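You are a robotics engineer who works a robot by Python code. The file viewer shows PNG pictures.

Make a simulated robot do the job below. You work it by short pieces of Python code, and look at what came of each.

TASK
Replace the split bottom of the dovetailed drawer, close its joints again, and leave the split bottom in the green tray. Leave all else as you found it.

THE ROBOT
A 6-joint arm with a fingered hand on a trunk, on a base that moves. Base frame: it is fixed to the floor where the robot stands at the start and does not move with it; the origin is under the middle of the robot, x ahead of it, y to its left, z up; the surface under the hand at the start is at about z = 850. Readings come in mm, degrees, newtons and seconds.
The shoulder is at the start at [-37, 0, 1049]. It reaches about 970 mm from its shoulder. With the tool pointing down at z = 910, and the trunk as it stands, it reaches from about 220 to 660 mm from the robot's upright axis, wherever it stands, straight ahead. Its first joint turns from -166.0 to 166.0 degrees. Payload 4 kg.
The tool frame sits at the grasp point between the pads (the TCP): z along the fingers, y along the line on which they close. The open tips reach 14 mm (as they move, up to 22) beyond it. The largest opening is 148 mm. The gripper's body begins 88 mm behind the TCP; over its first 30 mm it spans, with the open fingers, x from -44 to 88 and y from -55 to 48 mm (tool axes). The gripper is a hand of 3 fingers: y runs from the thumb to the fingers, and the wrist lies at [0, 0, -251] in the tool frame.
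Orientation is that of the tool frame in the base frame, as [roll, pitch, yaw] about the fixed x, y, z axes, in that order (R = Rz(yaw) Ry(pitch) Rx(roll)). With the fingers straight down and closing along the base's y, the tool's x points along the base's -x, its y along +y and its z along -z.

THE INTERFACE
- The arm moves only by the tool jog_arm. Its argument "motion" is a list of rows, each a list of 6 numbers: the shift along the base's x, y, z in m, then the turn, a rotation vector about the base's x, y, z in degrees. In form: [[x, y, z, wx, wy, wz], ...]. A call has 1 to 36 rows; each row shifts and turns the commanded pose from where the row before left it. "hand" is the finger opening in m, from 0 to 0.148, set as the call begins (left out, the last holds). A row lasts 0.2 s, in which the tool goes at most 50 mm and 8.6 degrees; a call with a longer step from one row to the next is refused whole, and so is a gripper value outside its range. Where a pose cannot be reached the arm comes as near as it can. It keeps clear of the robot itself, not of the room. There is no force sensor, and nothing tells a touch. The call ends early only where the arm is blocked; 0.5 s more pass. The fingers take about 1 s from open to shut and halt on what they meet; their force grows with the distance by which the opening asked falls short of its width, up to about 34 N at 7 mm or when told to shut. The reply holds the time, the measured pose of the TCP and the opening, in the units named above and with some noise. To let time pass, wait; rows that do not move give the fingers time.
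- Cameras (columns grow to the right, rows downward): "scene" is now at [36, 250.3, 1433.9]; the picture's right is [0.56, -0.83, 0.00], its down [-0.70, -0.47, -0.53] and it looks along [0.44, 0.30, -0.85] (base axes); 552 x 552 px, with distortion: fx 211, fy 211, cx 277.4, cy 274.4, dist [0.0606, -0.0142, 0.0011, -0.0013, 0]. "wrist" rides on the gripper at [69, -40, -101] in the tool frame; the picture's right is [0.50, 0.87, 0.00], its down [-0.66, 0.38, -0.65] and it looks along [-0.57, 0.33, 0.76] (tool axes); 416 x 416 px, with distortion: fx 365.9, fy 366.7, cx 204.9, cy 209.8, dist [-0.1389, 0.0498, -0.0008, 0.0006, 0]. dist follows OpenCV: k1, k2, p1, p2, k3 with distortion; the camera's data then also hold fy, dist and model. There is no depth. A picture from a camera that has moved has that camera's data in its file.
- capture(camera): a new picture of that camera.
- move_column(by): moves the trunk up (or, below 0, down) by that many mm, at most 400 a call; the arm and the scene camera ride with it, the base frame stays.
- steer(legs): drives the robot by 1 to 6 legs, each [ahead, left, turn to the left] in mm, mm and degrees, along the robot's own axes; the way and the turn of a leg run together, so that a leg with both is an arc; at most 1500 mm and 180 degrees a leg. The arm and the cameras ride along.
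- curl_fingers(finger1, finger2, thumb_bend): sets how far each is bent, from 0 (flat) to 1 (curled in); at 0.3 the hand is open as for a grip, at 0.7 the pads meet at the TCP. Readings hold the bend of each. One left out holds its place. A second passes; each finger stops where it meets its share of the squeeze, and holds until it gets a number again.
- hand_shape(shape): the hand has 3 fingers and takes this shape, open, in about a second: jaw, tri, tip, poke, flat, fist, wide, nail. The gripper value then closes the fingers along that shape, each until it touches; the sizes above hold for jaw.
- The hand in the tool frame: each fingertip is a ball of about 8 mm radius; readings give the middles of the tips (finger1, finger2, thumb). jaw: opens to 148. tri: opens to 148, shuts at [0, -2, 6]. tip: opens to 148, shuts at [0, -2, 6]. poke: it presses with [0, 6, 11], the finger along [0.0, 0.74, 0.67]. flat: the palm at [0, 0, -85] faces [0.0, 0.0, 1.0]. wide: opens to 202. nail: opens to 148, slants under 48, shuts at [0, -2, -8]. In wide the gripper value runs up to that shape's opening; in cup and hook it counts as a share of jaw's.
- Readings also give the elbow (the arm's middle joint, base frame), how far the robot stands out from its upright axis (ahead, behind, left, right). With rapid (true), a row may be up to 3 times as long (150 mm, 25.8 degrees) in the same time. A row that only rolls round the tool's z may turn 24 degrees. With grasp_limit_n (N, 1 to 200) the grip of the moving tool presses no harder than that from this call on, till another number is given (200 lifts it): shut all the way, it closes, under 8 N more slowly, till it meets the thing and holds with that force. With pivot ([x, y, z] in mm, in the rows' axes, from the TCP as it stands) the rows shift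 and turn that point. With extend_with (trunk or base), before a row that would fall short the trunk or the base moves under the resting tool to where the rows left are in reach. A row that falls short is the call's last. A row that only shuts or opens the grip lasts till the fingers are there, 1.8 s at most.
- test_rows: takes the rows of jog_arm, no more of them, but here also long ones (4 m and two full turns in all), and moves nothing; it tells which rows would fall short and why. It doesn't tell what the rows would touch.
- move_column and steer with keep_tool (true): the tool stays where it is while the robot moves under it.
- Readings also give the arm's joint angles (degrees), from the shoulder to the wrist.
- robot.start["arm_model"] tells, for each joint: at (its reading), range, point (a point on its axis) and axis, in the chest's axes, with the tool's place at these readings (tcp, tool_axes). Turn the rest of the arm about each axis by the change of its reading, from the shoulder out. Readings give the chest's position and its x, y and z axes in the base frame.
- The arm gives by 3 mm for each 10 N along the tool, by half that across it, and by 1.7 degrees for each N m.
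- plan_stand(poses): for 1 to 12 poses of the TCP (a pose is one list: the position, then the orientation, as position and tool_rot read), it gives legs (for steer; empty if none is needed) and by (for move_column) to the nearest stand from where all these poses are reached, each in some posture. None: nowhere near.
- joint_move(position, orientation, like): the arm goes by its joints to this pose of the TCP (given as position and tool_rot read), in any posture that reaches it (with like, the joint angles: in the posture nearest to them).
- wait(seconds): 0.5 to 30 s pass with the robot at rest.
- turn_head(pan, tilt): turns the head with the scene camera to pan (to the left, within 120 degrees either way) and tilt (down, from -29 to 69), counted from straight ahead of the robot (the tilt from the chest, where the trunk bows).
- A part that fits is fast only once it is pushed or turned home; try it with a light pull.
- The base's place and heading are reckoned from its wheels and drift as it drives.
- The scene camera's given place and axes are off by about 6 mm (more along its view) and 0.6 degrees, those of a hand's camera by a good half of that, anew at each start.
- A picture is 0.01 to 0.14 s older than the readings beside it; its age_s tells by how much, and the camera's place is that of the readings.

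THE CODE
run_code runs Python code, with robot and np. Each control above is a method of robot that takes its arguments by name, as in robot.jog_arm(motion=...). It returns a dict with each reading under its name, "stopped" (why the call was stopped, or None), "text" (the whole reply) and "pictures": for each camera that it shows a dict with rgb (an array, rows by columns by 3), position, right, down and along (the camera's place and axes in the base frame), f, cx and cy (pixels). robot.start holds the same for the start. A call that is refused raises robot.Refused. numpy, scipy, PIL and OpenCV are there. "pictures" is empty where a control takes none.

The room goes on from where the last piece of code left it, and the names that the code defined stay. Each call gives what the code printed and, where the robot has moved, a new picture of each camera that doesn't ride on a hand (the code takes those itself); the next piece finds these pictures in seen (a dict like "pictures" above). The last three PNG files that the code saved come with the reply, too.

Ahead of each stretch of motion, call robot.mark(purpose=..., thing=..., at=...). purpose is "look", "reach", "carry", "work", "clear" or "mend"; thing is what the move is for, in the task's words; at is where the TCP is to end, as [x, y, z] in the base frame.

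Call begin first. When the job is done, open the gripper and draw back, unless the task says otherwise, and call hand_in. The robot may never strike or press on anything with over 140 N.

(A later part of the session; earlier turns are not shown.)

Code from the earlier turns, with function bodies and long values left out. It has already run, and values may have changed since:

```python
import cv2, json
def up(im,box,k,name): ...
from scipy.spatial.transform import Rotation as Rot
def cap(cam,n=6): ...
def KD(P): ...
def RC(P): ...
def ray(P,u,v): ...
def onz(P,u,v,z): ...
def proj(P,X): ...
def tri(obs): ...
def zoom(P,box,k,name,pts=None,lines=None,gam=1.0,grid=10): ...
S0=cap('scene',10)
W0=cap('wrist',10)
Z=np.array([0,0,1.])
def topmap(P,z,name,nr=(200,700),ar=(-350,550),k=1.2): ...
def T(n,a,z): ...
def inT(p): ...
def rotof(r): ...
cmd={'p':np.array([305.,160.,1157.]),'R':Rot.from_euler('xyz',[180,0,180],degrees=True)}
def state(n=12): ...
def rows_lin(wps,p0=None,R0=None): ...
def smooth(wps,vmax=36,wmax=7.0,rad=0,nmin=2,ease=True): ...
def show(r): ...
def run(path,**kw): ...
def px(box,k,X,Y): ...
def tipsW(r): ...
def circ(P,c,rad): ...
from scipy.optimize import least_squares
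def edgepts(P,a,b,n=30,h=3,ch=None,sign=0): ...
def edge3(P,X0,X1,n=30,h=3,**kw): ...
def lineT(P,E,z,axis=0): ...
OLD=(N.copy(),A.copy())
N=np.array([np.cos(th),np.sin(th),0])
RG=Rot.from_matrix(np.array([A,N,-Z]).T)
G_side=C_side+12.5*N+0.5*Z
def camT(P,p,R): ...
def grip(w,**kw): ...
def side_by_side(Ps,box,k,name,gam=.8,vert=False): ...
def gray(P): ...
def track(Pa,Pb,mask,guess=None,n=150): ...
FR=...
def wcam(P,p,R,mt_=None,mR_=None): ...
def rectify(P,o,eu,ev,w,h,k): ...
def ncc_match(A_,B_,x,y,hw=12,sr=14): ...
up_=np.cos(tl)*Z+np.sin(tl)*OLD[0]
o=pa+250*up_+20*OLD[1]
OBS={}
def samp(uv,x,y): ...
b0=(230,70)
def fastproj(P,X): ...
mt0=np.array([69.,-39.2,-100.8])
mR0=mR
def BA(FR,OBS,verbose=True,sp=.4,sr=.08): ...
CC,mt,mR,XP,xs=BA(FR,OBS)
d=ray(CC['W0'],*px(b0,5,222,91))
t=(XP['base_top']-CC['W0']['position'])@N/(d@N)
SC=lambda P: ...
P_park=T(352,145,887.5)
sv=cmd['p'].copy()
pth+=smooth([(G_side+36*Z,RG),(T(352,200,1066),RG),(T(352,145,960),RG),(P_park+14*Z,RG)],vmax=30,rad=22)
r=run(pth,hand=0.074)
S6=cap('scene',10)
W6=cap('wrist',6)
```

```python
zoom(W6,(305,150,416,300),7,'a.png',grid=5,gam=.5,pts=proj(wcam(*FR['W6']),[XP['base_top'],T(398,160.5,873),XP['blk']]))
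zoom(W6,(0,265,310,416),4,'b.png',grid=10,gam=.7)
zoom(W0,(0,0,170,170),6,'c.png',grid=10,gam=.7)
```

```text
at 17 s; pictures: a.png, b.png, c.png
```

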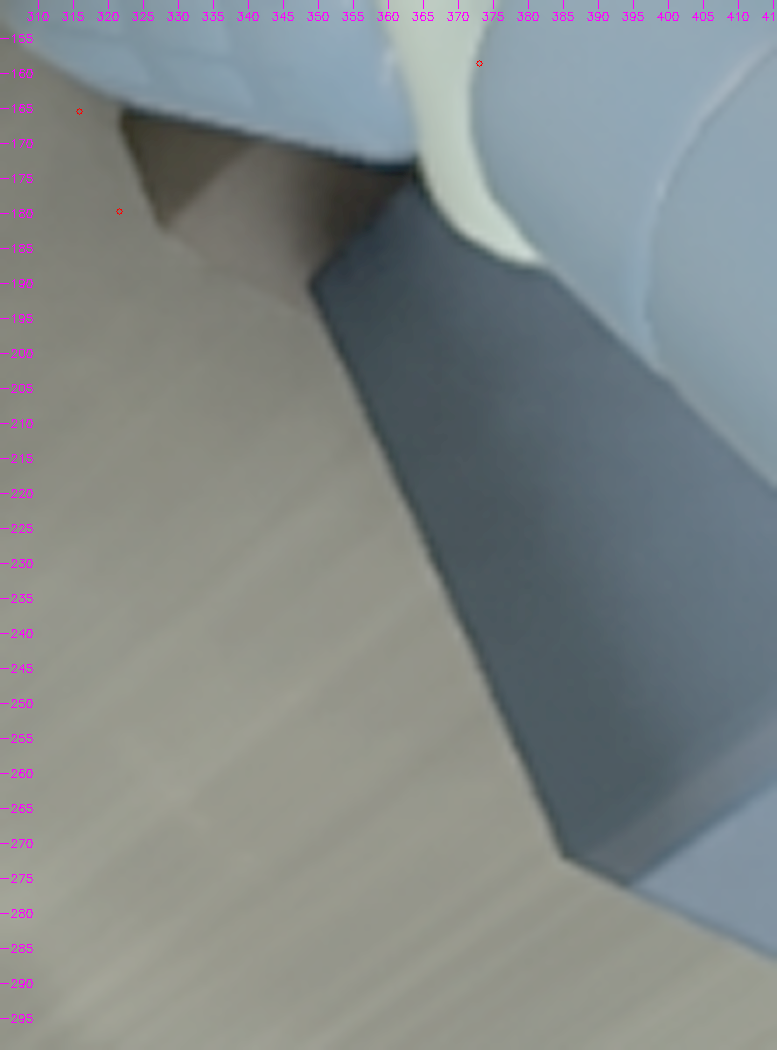

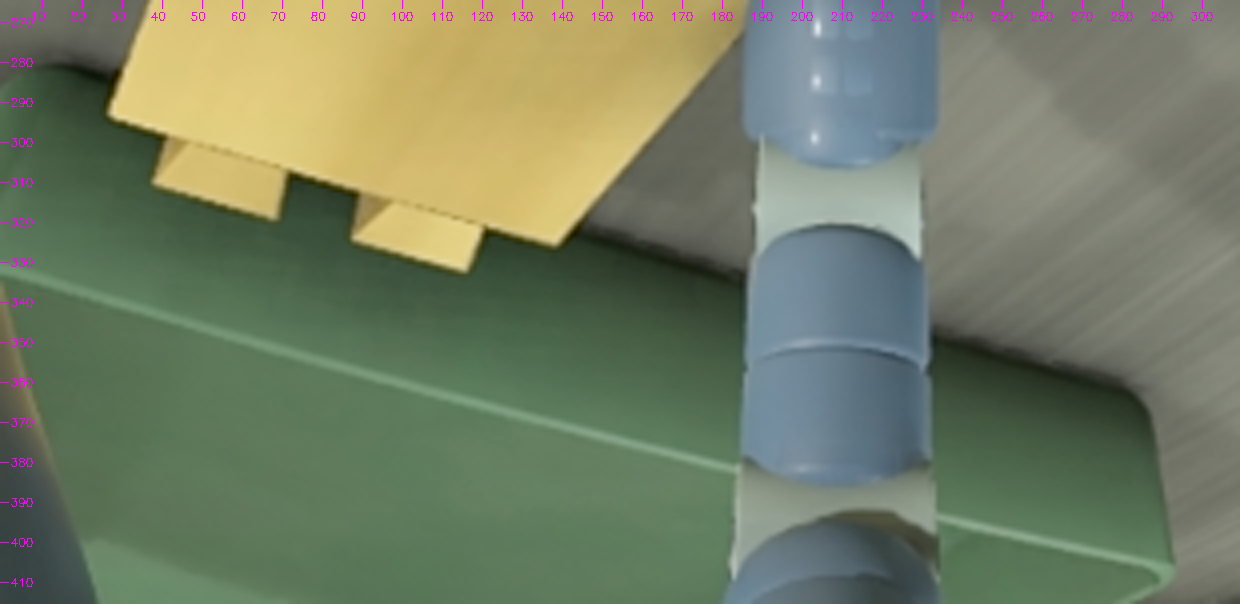

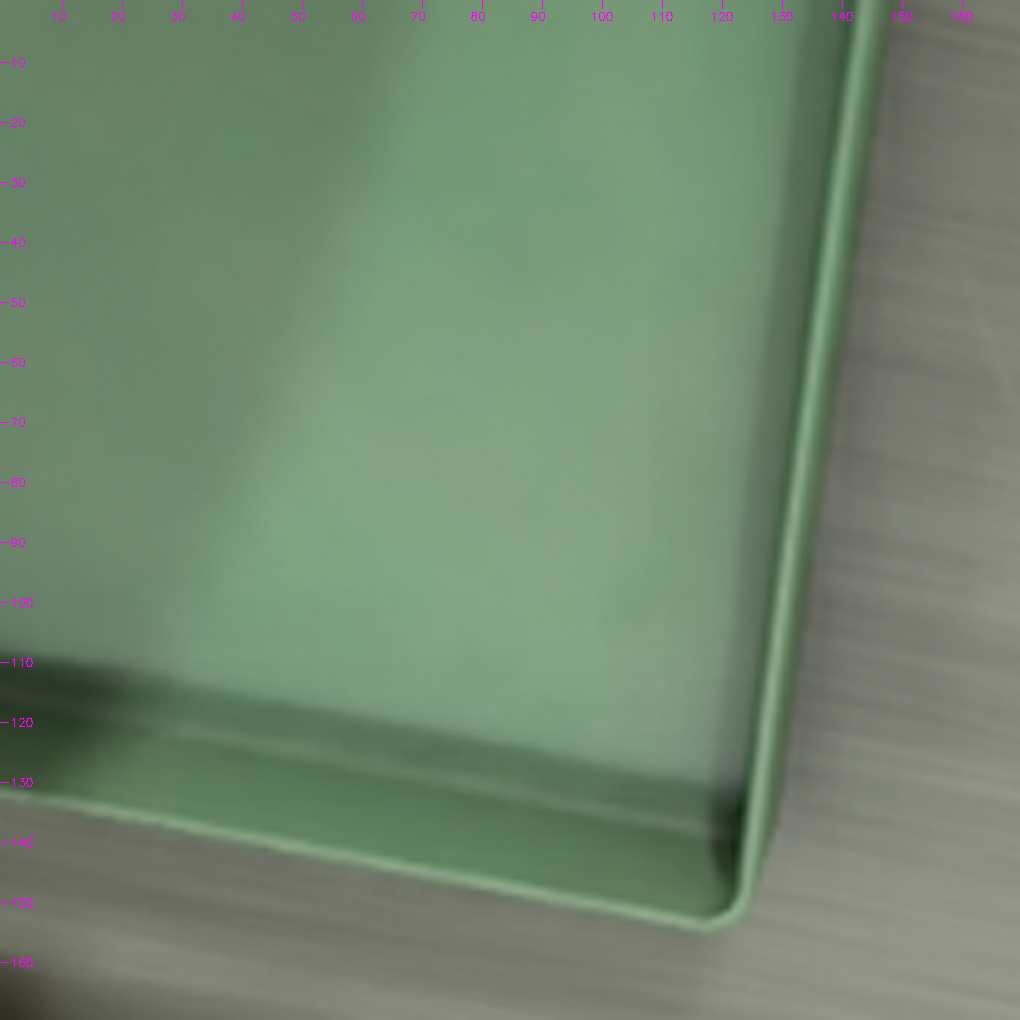

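```python
OBS['base_top']['W6']=px((305,150),7,160,227)
OBS['base_bot']={'W0':px(b0,5,221,91),'W6':px((305,150),7,119,122)}
OBS['blk_out_top']={'W6':px((305,150),7,565,858),'W1':px((70,40),9,80,962),'W2':px((40,0),6,54,1122),'W0':px(b0,5,257,258)}
OBS['tray_fl']={'W0':px((0,0),6,731,916),'W6':px((0,265),4,1168,572),'W1':px((55,195),10,622,680)}
CC,mt,mR,XP,xs=BA(FR,OBS,sp=.5,sr=.12)
for n in XP:
    if not n.startswith('sh') and not n.startswith('t') or n in('tray_fl','tab'): print(n,inT(XP[n]),[(proj(CC[k],XP[n])[0]-uv).round(1) for k,uv in OBS[n].items()])
zr=XP['tray_fl'][2]
print('tray rim',[inT(onz(CC['S'],*q,zr)) for q in [(390.5,355.5),(522.5,394),(391,284)]], inT(onz(CC['W1'],64,348,zr)))
```

```text
mount [-3.23  0.26  0.6  -0.13 -0.22 -0.28] +- [0.87 0.96 2.09 0.11 0.11 0.18]
scene [ 1.62  3.19  4.81 -0.04 -0.42 -0.34]
W0 [ 0.05  0.11 -0.51  0.01  0.01  0.05] 0.046153637156535865
W1 [ 0.11  0.62  0.44 -0.17  0.21 -0.08] 0.0506378563571559
W2 [-0.12 -0.47 -0.29  0.07 -0.19  0.02] 0.049530254775490334
W5 [ 0.21  0.03  0.35  0.04 -0.14  0.06] 0.05056483851996063
W6 [-0.26 -0.32 -0.02  0.03  0.1  -0.  ] 0.08910726564164406
s_nr [ 424.11  190.94 1036.24] [array([-0. ,  0.2]), array([-0.3,  0. ]), array([ 0.1, -0.1])]
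s_fr [ 482.42  191.31 1036.35] [array([-0.1,  0.1]), array([ 0. , -0.1]), array([-0.1,  0. ]), array([-0. , -0.1])]
bar_r [410.48 230.53 895.01] [array([ 0.3, -0.4]), array([ 0.1, -0.1]), array([0. , 0.3])]
base_top [398.8  160.32 885.85] [array([0.6, 0.3]), array([-0. ,  0.1]), array([0.2, 0.1]), array([-0.2, -0.1])]
blk [408.74 178.53 886.06] [array([-0.4,  0.8]), array([-0.2, -0.2]), array([-0. , -0.1])]
tab [387.55 269.18 880.49] [array([-0.1,  0.1]), array([-0.1, -0.1])]
nb_c1 [600.54 -52.82 999.44] [array([ 0.1, -0.2]), array([0.1, 0.2])]
nb_c2 [ 600.39  -62.92 1009.12] [array([ 0. , -0.2]), array([0.1, 0.2])]
hold_tl [600.53 -74.32 892.71] [array([-0.1,  0.2]), array([-0.1, -0.2])]
hold_bl [593.82 -75.24 875.92] [array([ 0. , -0.2]), array([0.1, 0.4]), array([-0.3,  0. ])]
crackfork [465.39 287.38 958.33] [array([ 0. , -0.1]), array([ 0. , -0.3])]
knob [452.16 161.31 964.97] [array([-0. ,  0.1]), array([-0. ,  0.4])]
matfl [683.98 473.9  871.51] [array([ 0. , -0.1]), array([ 0.1, -0.2])]
base_bot [399.37 160.24 874.84] [array([0. , 0.1]), array([-0., -0.])]
blk_out_top [408.57 161.97 929.34] [array([0.1, 0.1]), array([-0.3, -0.6]), array([ 0.2, -0. ]), array([-0.6, -2.4])]
tray_fl [499.85  11.1  908.28] [array([0. , 0.1]), array([-0. , -0.1]), array([-0.2,  0.2])]
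tray rim [array([293.8 ,   8.31, 908.28]), array([ 300.  , -253.25,  908.28]), array([496.57,   9.88, 908.28])] [ 503.09 -243.69  908.28]
at 17 s; pictures: none, as the robot has not moved
```

```python
P_park=T(352,145,889.3)
r=run([(P_park+dz*Z,RG) for dz in (8,4,1.2,0)])
W7=cap('wrist',4); FR7=(W7,cmd['p'].copy(),cmd['R'])
robot.mark(purpose='clear',thing='top side of the drawer',at=[float(x) for x in P_park+40*Z])
r=grip(0.100)
W8=cap('wrist',6); FR8=(W8,cmd['p'].copy(),cmd['R'])
side_by_side([W7,W8],(0,0,416,416),1.5,'a.png')
side_by_side([W6,W7,W8],(15,270,150,350),5,'b.png',vert=True)
```

```text
t 18.2 posT [353.27 145.23 888.5 ] cmdT [352.  145.  889.3] roterr [-0.22  0.04  0.05] w 74.5 tips [[36.0, 23.5, 5.7], [-36.1, 21.5, 6.1], [-0.3, -48.0, 5.7]] stopped None j [-37.3, 12.2, 0.0, 120.9, -10.2, 39.3, 28.4] chest [-66.5, -1.0, 1054.2]
t 19.4 posT [353.27 145.23 888.9 ] cmdT [352.  145.  889.3] roterr [-0.22  0.04  0.05] w 99.0 tips [[50.3, 28.5, 6.5], [-49.8, 29.0, 5.9], [0.3, -59.2, 6.6]] stopped None j [-37.3, 12.1, 0.0, 120.9, -10.1, 39.4, 28.4] chest [-66.6, -1.0, 1054.2]
at 19 s; pictures: scene, a.png, b.png
```

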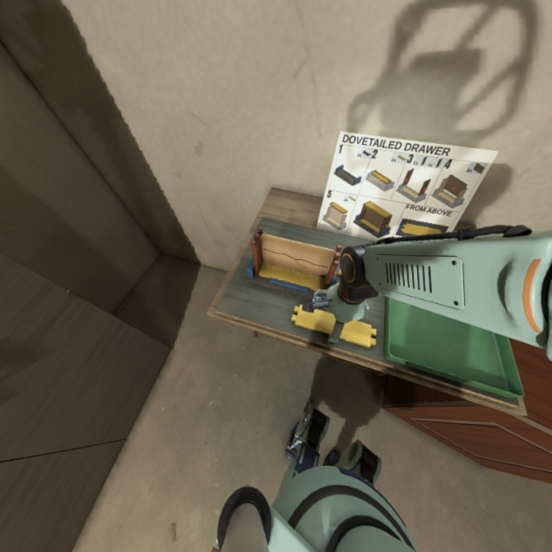

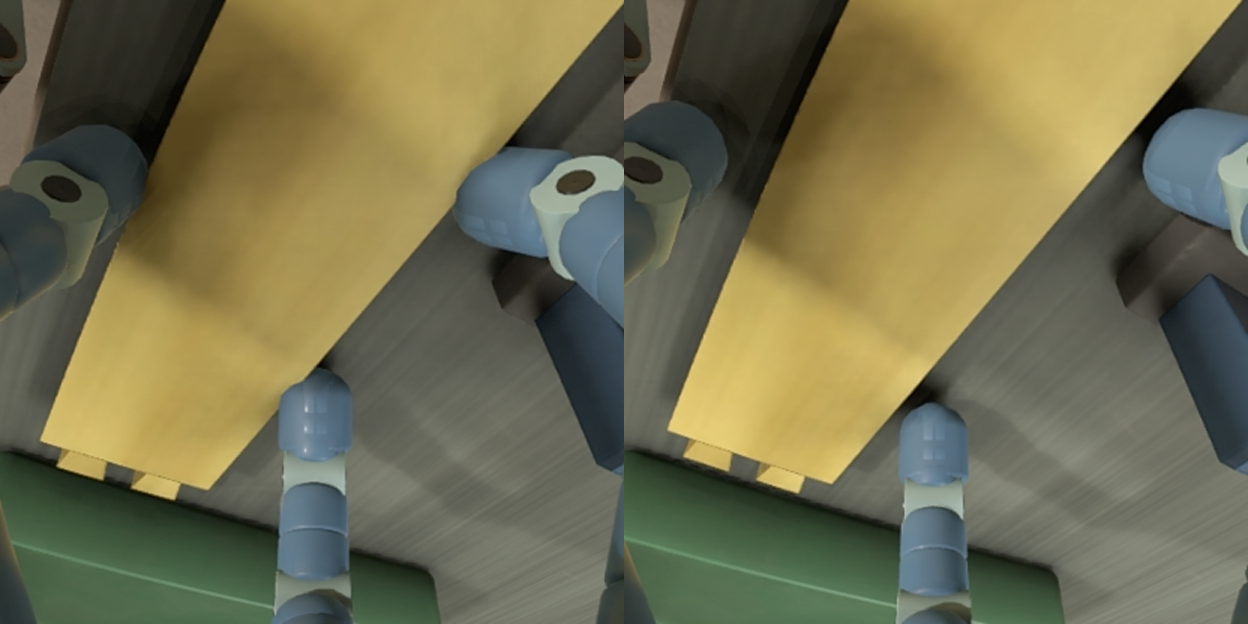

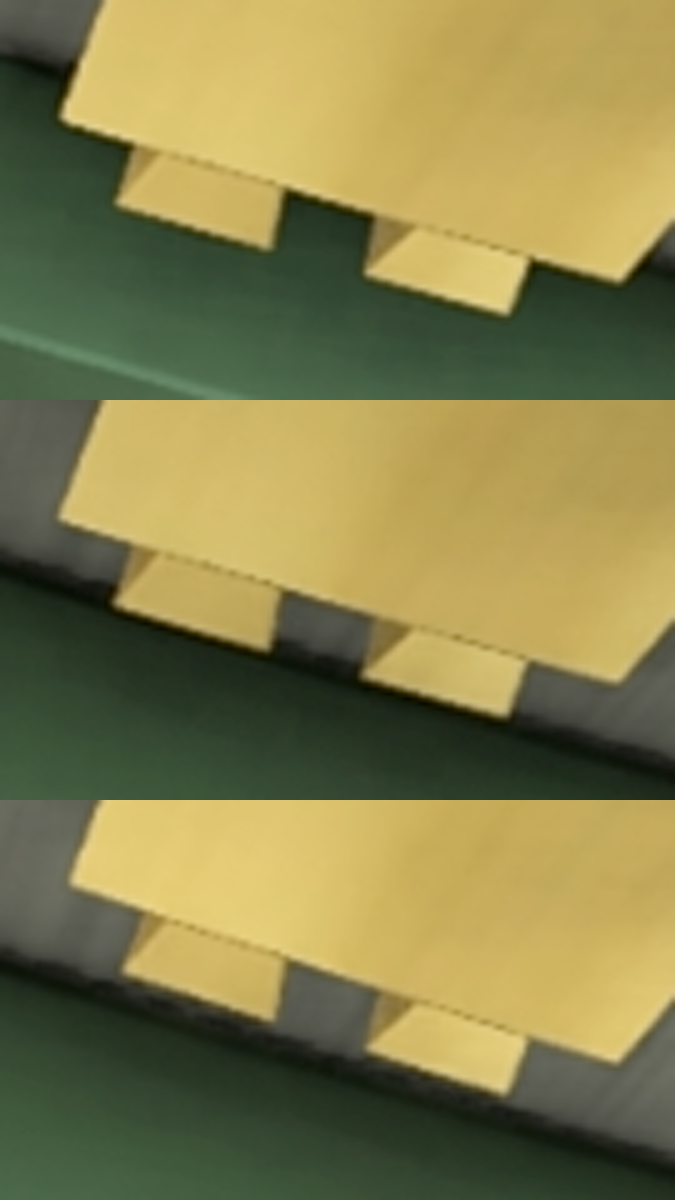

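```python
robot.mark(purpose='reach',thing='split bottom',at=[float(x) for x in T(471,289,1016)])
pth=smooth([(P_park+45*Z,RG),(T(356,215,1075),RG),(T(471,289,1078),RG)],vmax=38,rad=35)
print(np.array([inT(p) for p,_ in pth]))
r=run(pth)
r9=r;S9=cap('scene',10);W9=cap('wrist',8); FR['W9']=(W9,cmd['p'].copy(),cmd['R'])
zoom(W9,(0,0,416,416),2.5,'a.png',grid=20,gam=.9)
zoom(S9,(240,190,400,360),6,'b.png',grid=10)
zoom(W9,(45,190,175,300),9,'c.png',grid=5,gam=.7)
```

```text
[[ 352.    145.    902.34]
 [ 352.07  146.24  928.12]
 [ 352.8   158.97  962.37]
 [ 353.75  175.55  995.71]
 [ 354.69  192.14 1029.05]
 [ 356.32  208.81 1061.67]
 [ 375.56  227.54 1075.42]
 [ 406.8   247.69 1076.33]
 [ 438.12  267.84 1077.14]
 [ 460.04  281.95 1077.71]
 [ 471.    289.   1078.  ]]
t 22.0 posT [ 470.84  287.38 1078.3 ] cmdT [ 471.  289. 1078.] roterr [-0.34  0.11  0.05] w 98.9 tips [[50.3, 28.5, 6.5], [-49.8, 29.0, 5.9], [0.3, -59.2, 6.6]] stopped None j [-49.3, 25.3, 0.0, 66.7, -8.0, 81.7, 33.6] chest [-66.6, -1.1, 1054.2]
at 22 s; pictures: scene, a.png, b.png, c.png
```

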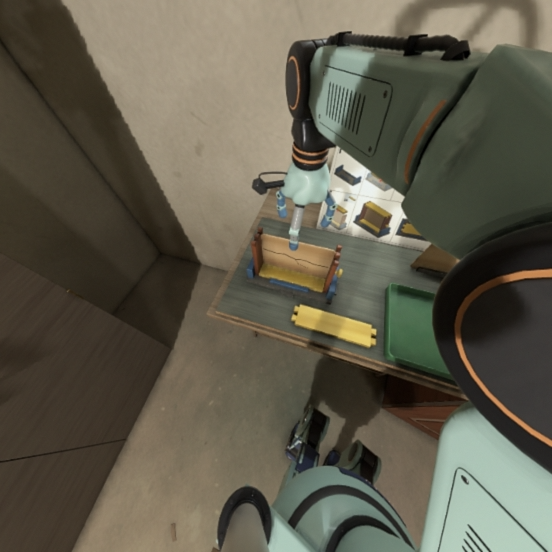

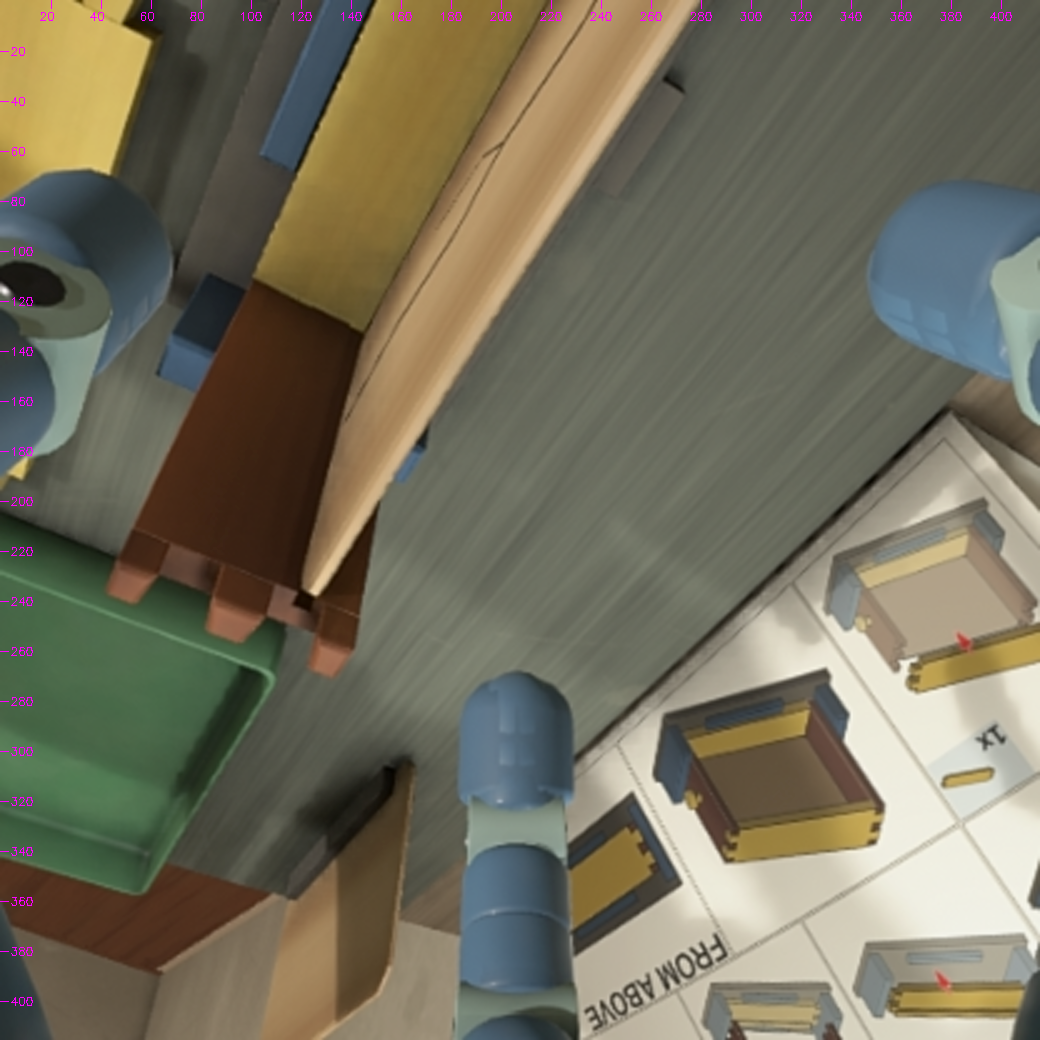

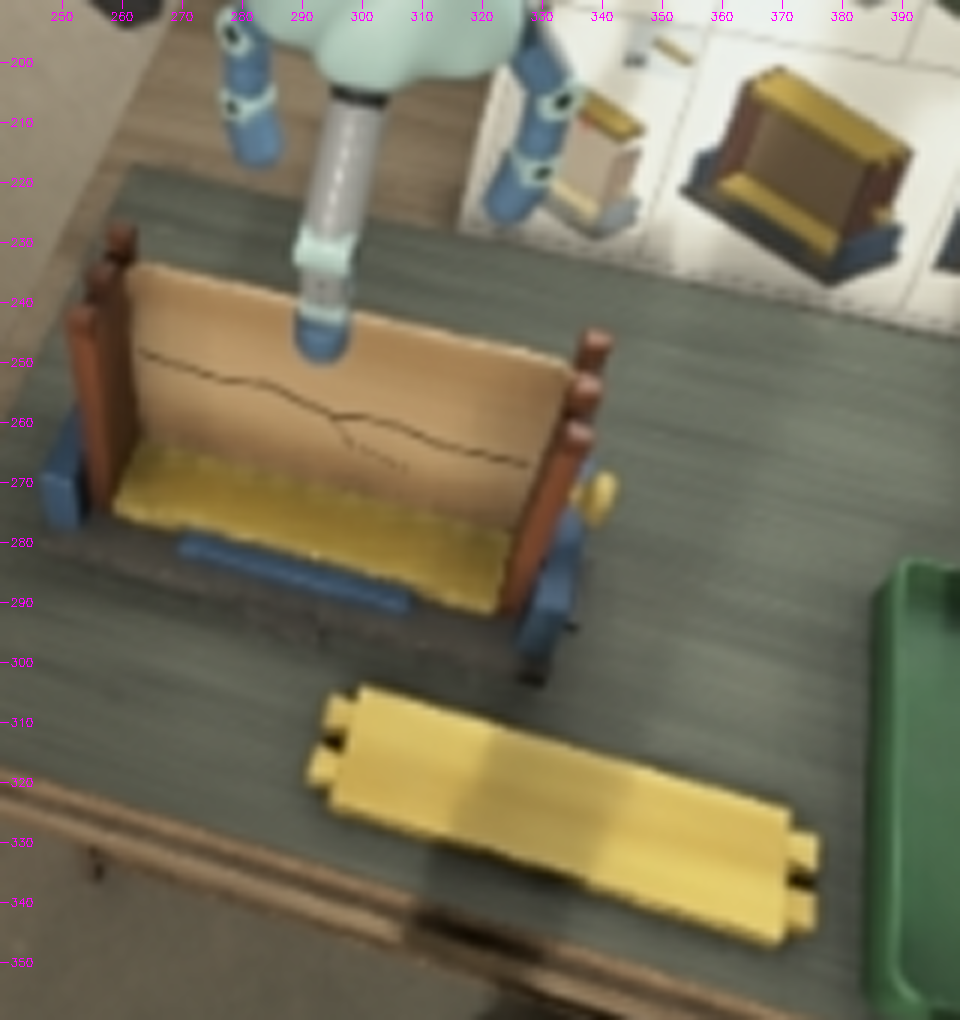

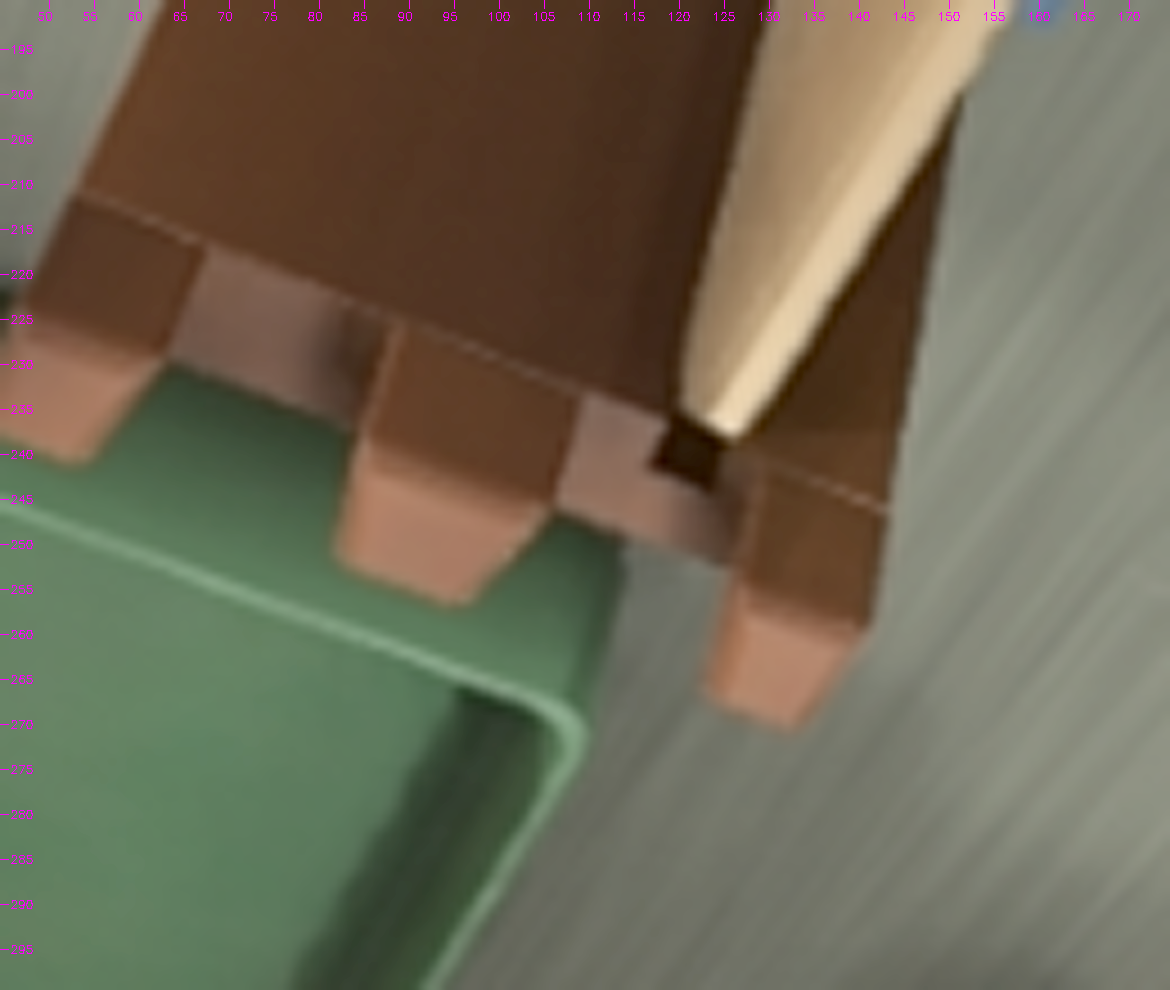

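```python
def add_sheet(key):
    P=wcam(*FR[key]); im,uv=rectify(P,o,-OLD[1],-up_,320,280,1.5)
    ref,uvr=rectify(CC['W1'],o,-OLD[1],-up_,320,280,1.5); n=0
    # position of each mark in the reference rectification
    from scipy.spatial import cKDTree
    tr=cKDTree(uvr.reshape(-1,2))
    for nme,ob in OBS.items():
        if not nme.startswith('sh'): continue
        _,i=tr.query(ob['W1']); y,x=divmod(i,uvr.shape[1])
        J=np.array([uvr[y,x+1]-uvr[y,x],uvr[y+1,x]-uvr[y,x]]).T; d=np.linalg.solve(J,np.array(ob['W1'])-uvr[y,x])
        q=ncc_match(cv2.GaussianBlur(ref,(0,0),.6),im,x,y)
        if q: ob[key]=samp(uv,q[0]+d[0],q[1]+d[1]); n+=1
    return n
print(add_sheet('W9'))
zoom(W9,(55,45,160,165),9,'a.png',grid=5,gam=.6)
OBS['tray_fl']['W9']=px((45,190),9,574,724)
OBS['crackfork']['W9']=(199.8,58)
OBS['crack_end']={'W0':(334,182.5),'S':(306,267)}
zoom(W9,(160,0,290,110),9,'b.png',grid=5,gam=.9)
zoom(W9,(100,290,185,416),8,'c.png',grid=5,gam=.8)
```

```text
35
at 22 s; pictures: a.png, b.png, c.png
```

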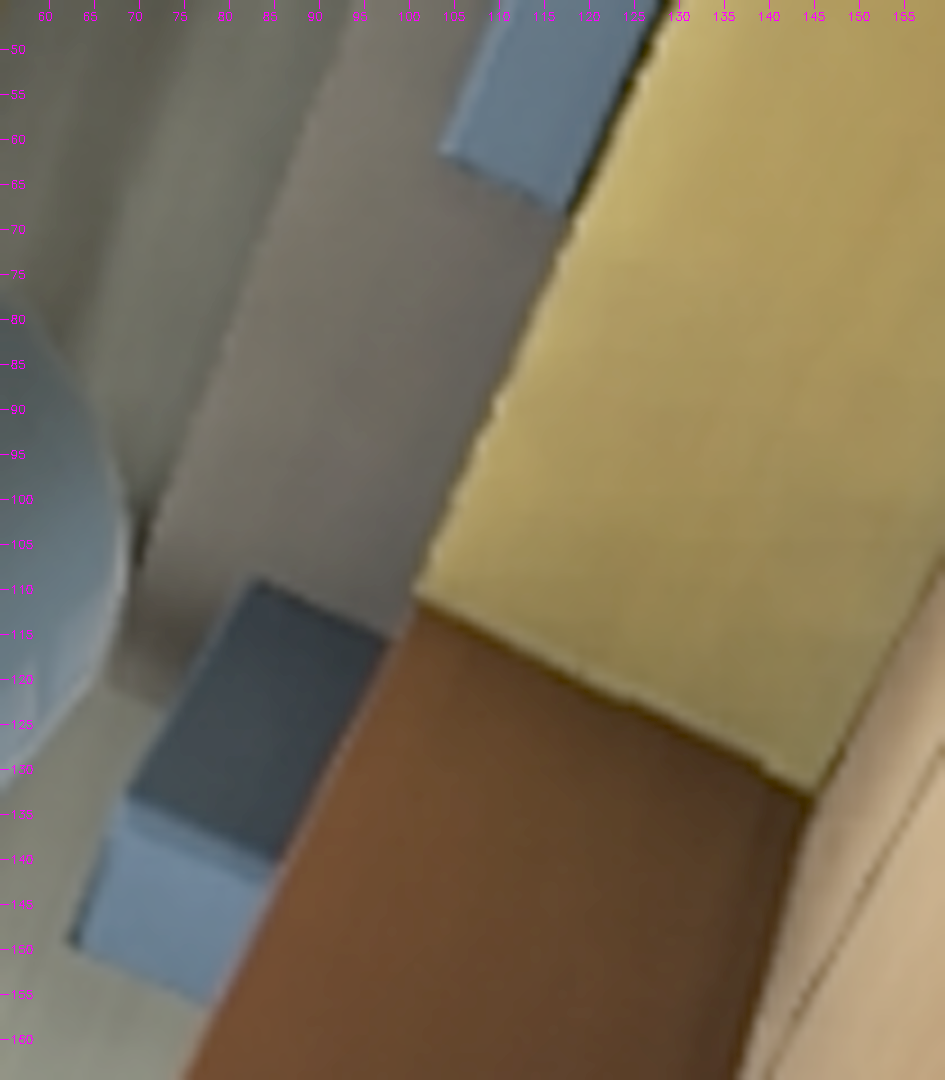

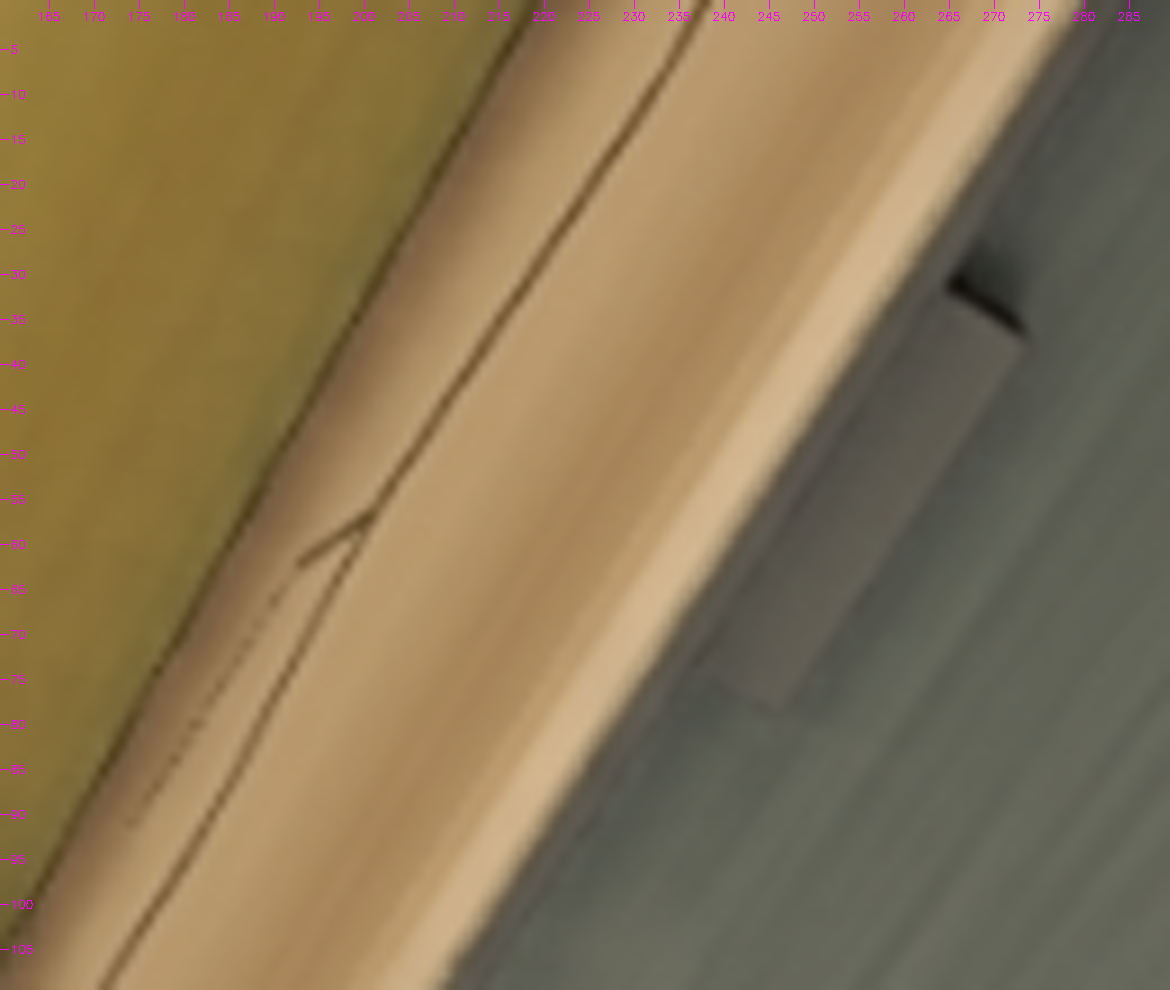

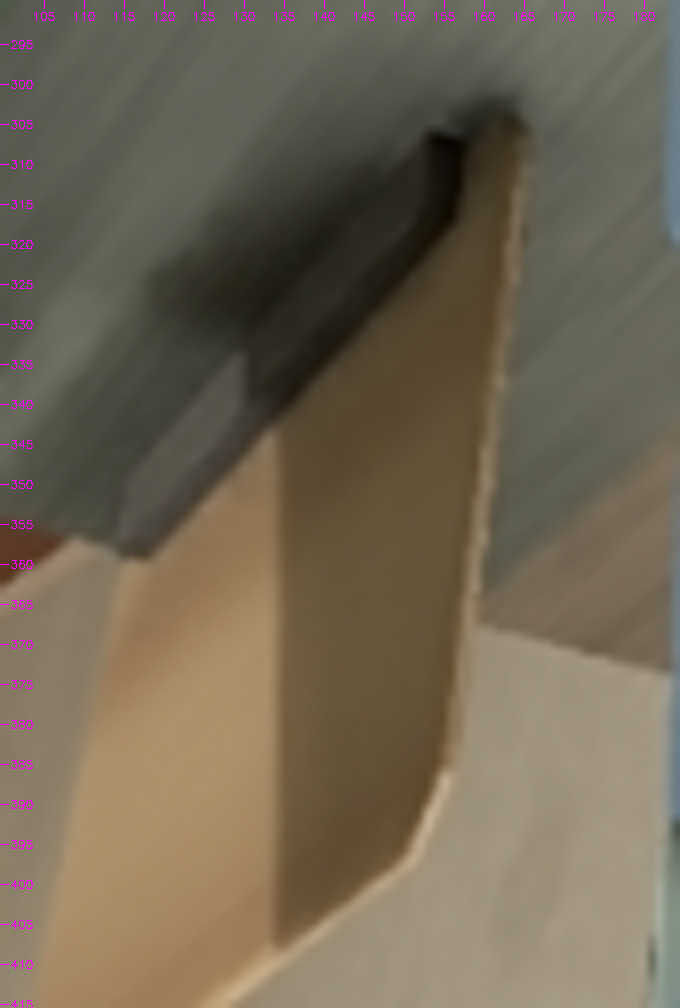

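```python
bb=(55,45)
OBS['bar_r']['W9']=px(bb,9,438,152); OBS['blk']['W9']=px(bb,9,255,577); OBS['blk_out_top']['W9']=px(bb,9,68,943)
OBS['crackfork']['W9']=px((160,0),9,372,513); OBS['crack_end']['W9']=px((160,0),9,127,830)
OBS['nb_c1']['W9']=px((100,290),8,446,770); OBS['nb_c2']['W9']=px((100,290),8,410,858)
OBS['hold_tl']['W9']=px((100,290),8,457,221); OBS['hold_bl']['W9']=px((100,290),8,430,130)
CC,mt,mR,XP,xs=BA(FR,OBS,sp=.5,sr=.12)
for n in ['s_nr','s_fr','tF_on','crackfork','crack_end','nb_c1','nb_c2','hold_tl','hold_bl','base_top','base_bot']: print(n,inT(XP[n]),[(proj(CC[k],XP[n])[0]-uv).round(1) for k,uv in OBS[n].items()])
P=CC['W9']; zt=XP['s_nr'][2]; zs=zt-12
bb=(45,190)
for n,q in dict(sh_near=(80,191),pin1_far=(209,245),pin2_near=(392,318),pin2_far=(583,391),pin3_near=(760,468),sh_far=(888,510),g_in_near=(670,412),g_out_near=(651,468),g_out_far=(714,488),g_in_far=(730,440),outer1=(168,361),outer2=(552,510)).items():
    print(n,inT(onz(P,*px(bb,9,*q),zs)))
def onn(P,u,v,n):
    d=ray(P,u,v); return P['position']+d*(n-P['position']@N)/(d@N)
for z in (1026,1027,1028,1029):
    print(z,'corner',inT(onz(P,*px(bb,9,716,426),z)),inT(onz(P,*px(bb,9,738,437),z)),'top near/far',inT(onz(P,*px((160,0),9,1028,0),z)),inT(onz(P,*px((160,0),9,1078,0),z)))
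print('lower side',inT(onz(P,*px((55,45),9,414,597),XP['base_top'][2]+12)),inT(onz(P,*px((55,45),9,812,797),XP['base_top'][2]+12)),inT(onz(P,*px((160,0),9,530,0),XP['base_top'][2]+12)))
```

```text
mount [-2.94  0.25  0.7  -0.13 -0.29 -0.32] +- [0.85 0.95 2.08 0.1  0.11 0.17]
scene [ 0.2   2.92  5.09 -0.05 -0.49 -0.26]
W0 [ 0.05  0.09 -0.39  0.02  0.01  0.09] 0.05648082348344019
W1 [-0.03  0.97  0.35 -0.12  0.14 -0.1 ] 0.04184027235076826
W2 [-0.15 -0.16 -0.41  0.13 -0.27  0.01] 0.05496259144403837
W5 [ 0.22  0.24  0.46  0.09 -0.18  0.06] 0.05570309271396923
W6 [-0.24 -0.21 -0.01  0.03  0.09  0.02] 0.09428372606558355
W9 [ 0.15 -0.95 -0.04 -0.17  0.2  -0.02] 0.04251184426476584
s_nr [ 424.24  191.36 1036.07] [array([-0.1,  0.2]), array([-0.3,  0. ]), array([ 0.1, -0.1])]
s_fr [ 482.56  191.77 1036.28] [array([-0.1,  0.1]), array([ 0. , -0.1]), array([-0.1,  0. ]), array([-0. , -0.2])]
tF_on [ 458.32  179.4  1036.13] [array([-0.1,  0.3]), array([ 0.1, -0. ]), array([-0.2, -0.1])]
crackfork [466.17 289.53 955.78] [array([ 0.2, -0.7]), array([-0.5, -0.2]), array([0.1, 0.2])]
crack_end [465.85 250.78 930.64] [array([ 0.6, -0.2]), array([1.2, 0.3]), array([0.2, 0.1])]
nb_c1 [600.63 -52.38 999.92] [array([ 0.1, -0.3]), array([-0.1,  0.3]), array([ 0.2, -0. ])]
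nb_c2 [ 600.35  -62.41 1009.87] [array([ 0. , -0.1]), array([-0.2,  0.4]), array([ 0.2, -0.2])]
hold_tl [601.17 -74.05 892.73] [array([-0. ,  0.1]), array([-0. , -0.3]), array([-0. ,  0.1])]
hold_bl [594.48 -75.1  875.53] [array([ 0. , -0.5]), array([0.2, 0.1]), array([-0.4,  0.1]), array([0. , 0.3])]
base_top [399.15 160.49 885.46] [array([0.5, 0.4]), array([-0. ,  0.1]), array([0.1, 0.1]), array([-0.2, -0.1])]
base_bot [399.58 160.47 874.62] [array([0. , 0.1]), array([-0., -0.])]
sh_near [ 425.08  191.96 1024.07]
pin1_far [ 433.85  191.74 1024.07]
pin2_near [ 446.45  191.69 1024.07]
pin2_far [ 459.86  191.88 1024.07]
pin3_near [ 472.99  191.16 1024.07]
sh_far [ 482.23  191.86 1024.07]
g_in_near [ 465.67  193.05 1024.07]
g_out_near [ 466.52  187.26 1024.07]
g_out_far [ 471.    187.66 1024.07]
g_in_far [ 470.19  192.64 1024.07]
outer1 [ 434.37  179.82 1024.07]
outer2 [ 462.05  179.66 1024.07]
1026 corner [ 468.4   195.44 1026.  ] [ 470.07  195.22 1026.  ] top near/far [ 468.18  343.26 1026.  ] [ 469.99  344.37 1026.  ]
1027 corner [ 468.16  196.48 1027.  ] [ 469.82  196.27 1027.  ] top near/far [ 467.95  343.33 1027.  ] [ 469.74  344.44 1027.  ]
1028 corner [ 467.93  197.52 1028.  ] [ 469.57  197.31 1028.  ] top near/far [ 467.71  343.41 1028.  ] [ 469.49  344.5  1028.  ]
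1029 corner [ 467.69  198.57 1029.  ] [ 469.32  198.36 1029.  ] top near/far [ 467.48  343.48 1029.  ] [ 469.25  344.57 1029.  ]
lower side [424.24 191.46 897.46] [465.76 190.66 897.46] [465.26 313.9  897.46]
at 22 s; pictures: none, as the robot has not moved
```

```python
G_pan=T(471.3,289,1014)
r=run(smooth([(G_pan,RG)],vmax=18),hand=0.046)
r10=r;S10=cap('scene',10);W10=cap('wrist',8); FR['W10']=(W10,cmd['p'].copy(),cmd['R'])
zoom(W10,(0,0,416,416),2.5,'a.png',grid=20,gam=.9)
zoom(S10,(240,190,360,310),9,'b.png',grid=10)
```

```text
t 23.7 posT [ 473.05  287.46 1015.  ] cmdT [ 471.3  289.  1014. ] roterr [-0.22  0.04  0.05] w 46.0 tips [[25.1, 14.4, 5.9], [-26.1, 15.3, 5.6], [-0.2, -31.3, 5.9]] stopped None j [-48.4, 26.8, 0.0, 74.6, -8.2, 72.1, 34.1] chest [-66.5, -1.0, 1054.2]
at 24 s; pictures: scene, a.png, b.png
```

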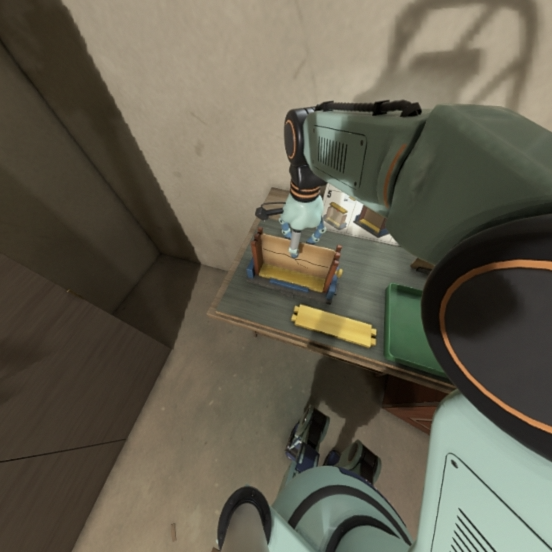

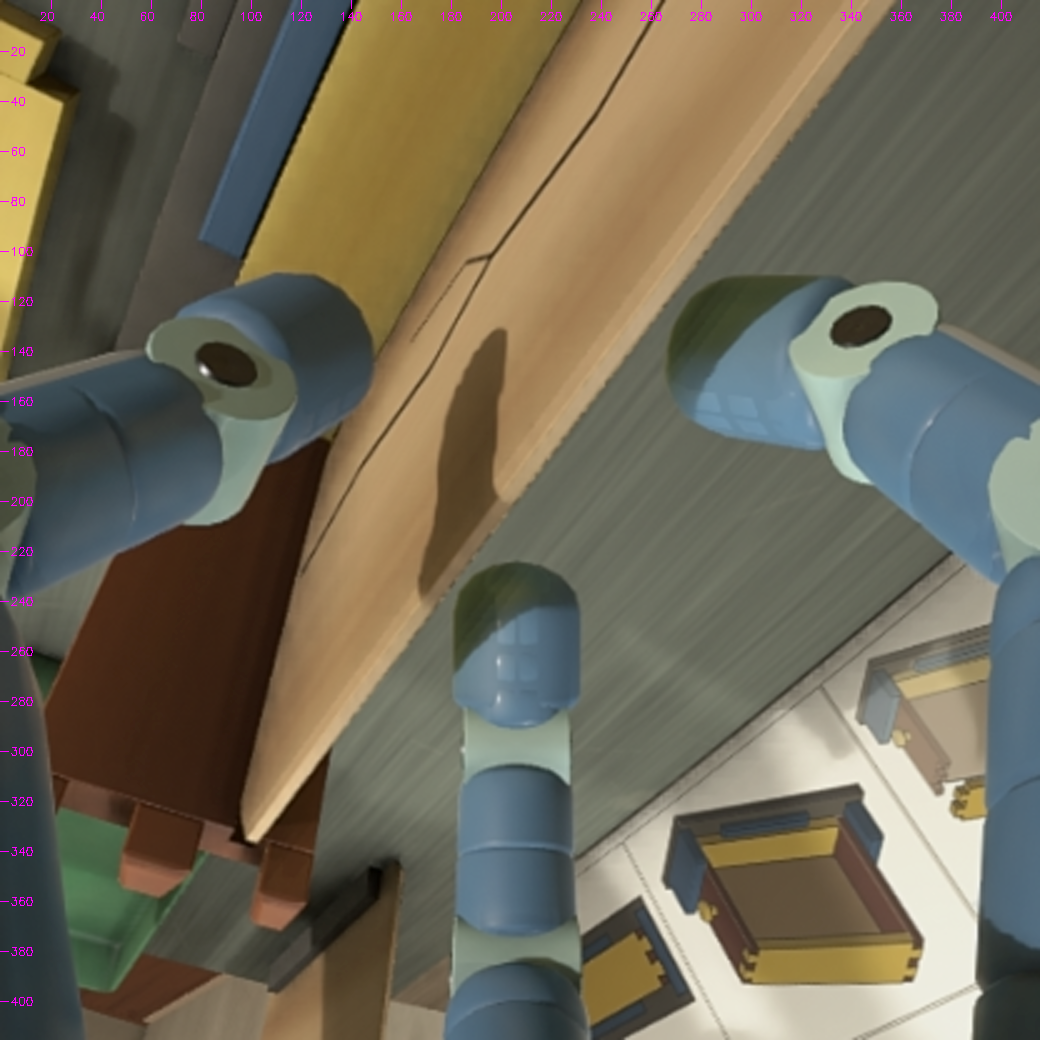

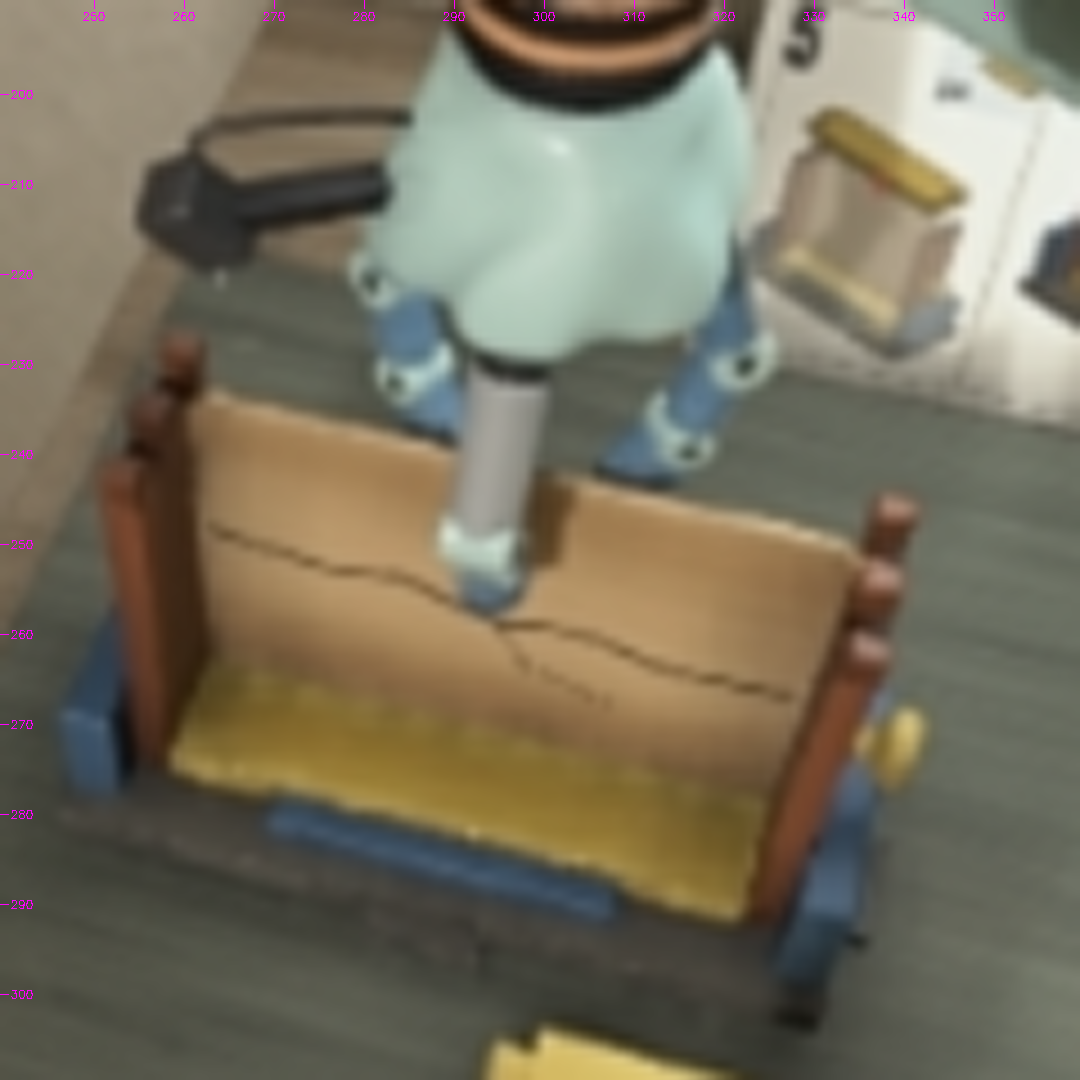

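```python
r=grip(0.0)
r11=r;S11=cap('scene',10);W11=cap('wrist',8); FR11=(W11,cmd['p'].copy(),cmd['R'])
zoom(W11,(0,0,416,416),2.5,'a.png',grid=20,gam=.9)
side_by_side([W10,W11],(35,295,145,380),7,'b.png',vert=True,gam=.7)
zoom(W10,(70,305,135,380),14,'c.png',grid=5,gam=.7)
```

```text
t 25.8 posT [ 473.01  287.68 1015.1 ] cmdT [ 471.3  289.  1014. ] roterr [-0.22  0.04  0.05] w 2.7 tips [[7.0, 4.4, 5.1], [-5.4, 3.3, 6.5], [-0.6, -11.8, 5.6]] stopped None j [-48.4, 26.8, 0.0, 74.6, -8.2, 72.1, 34.1] chest [-66.5, -1.0, 1054.2]
at 26 s; pictures: scene, a.png, b.png, c.png
```

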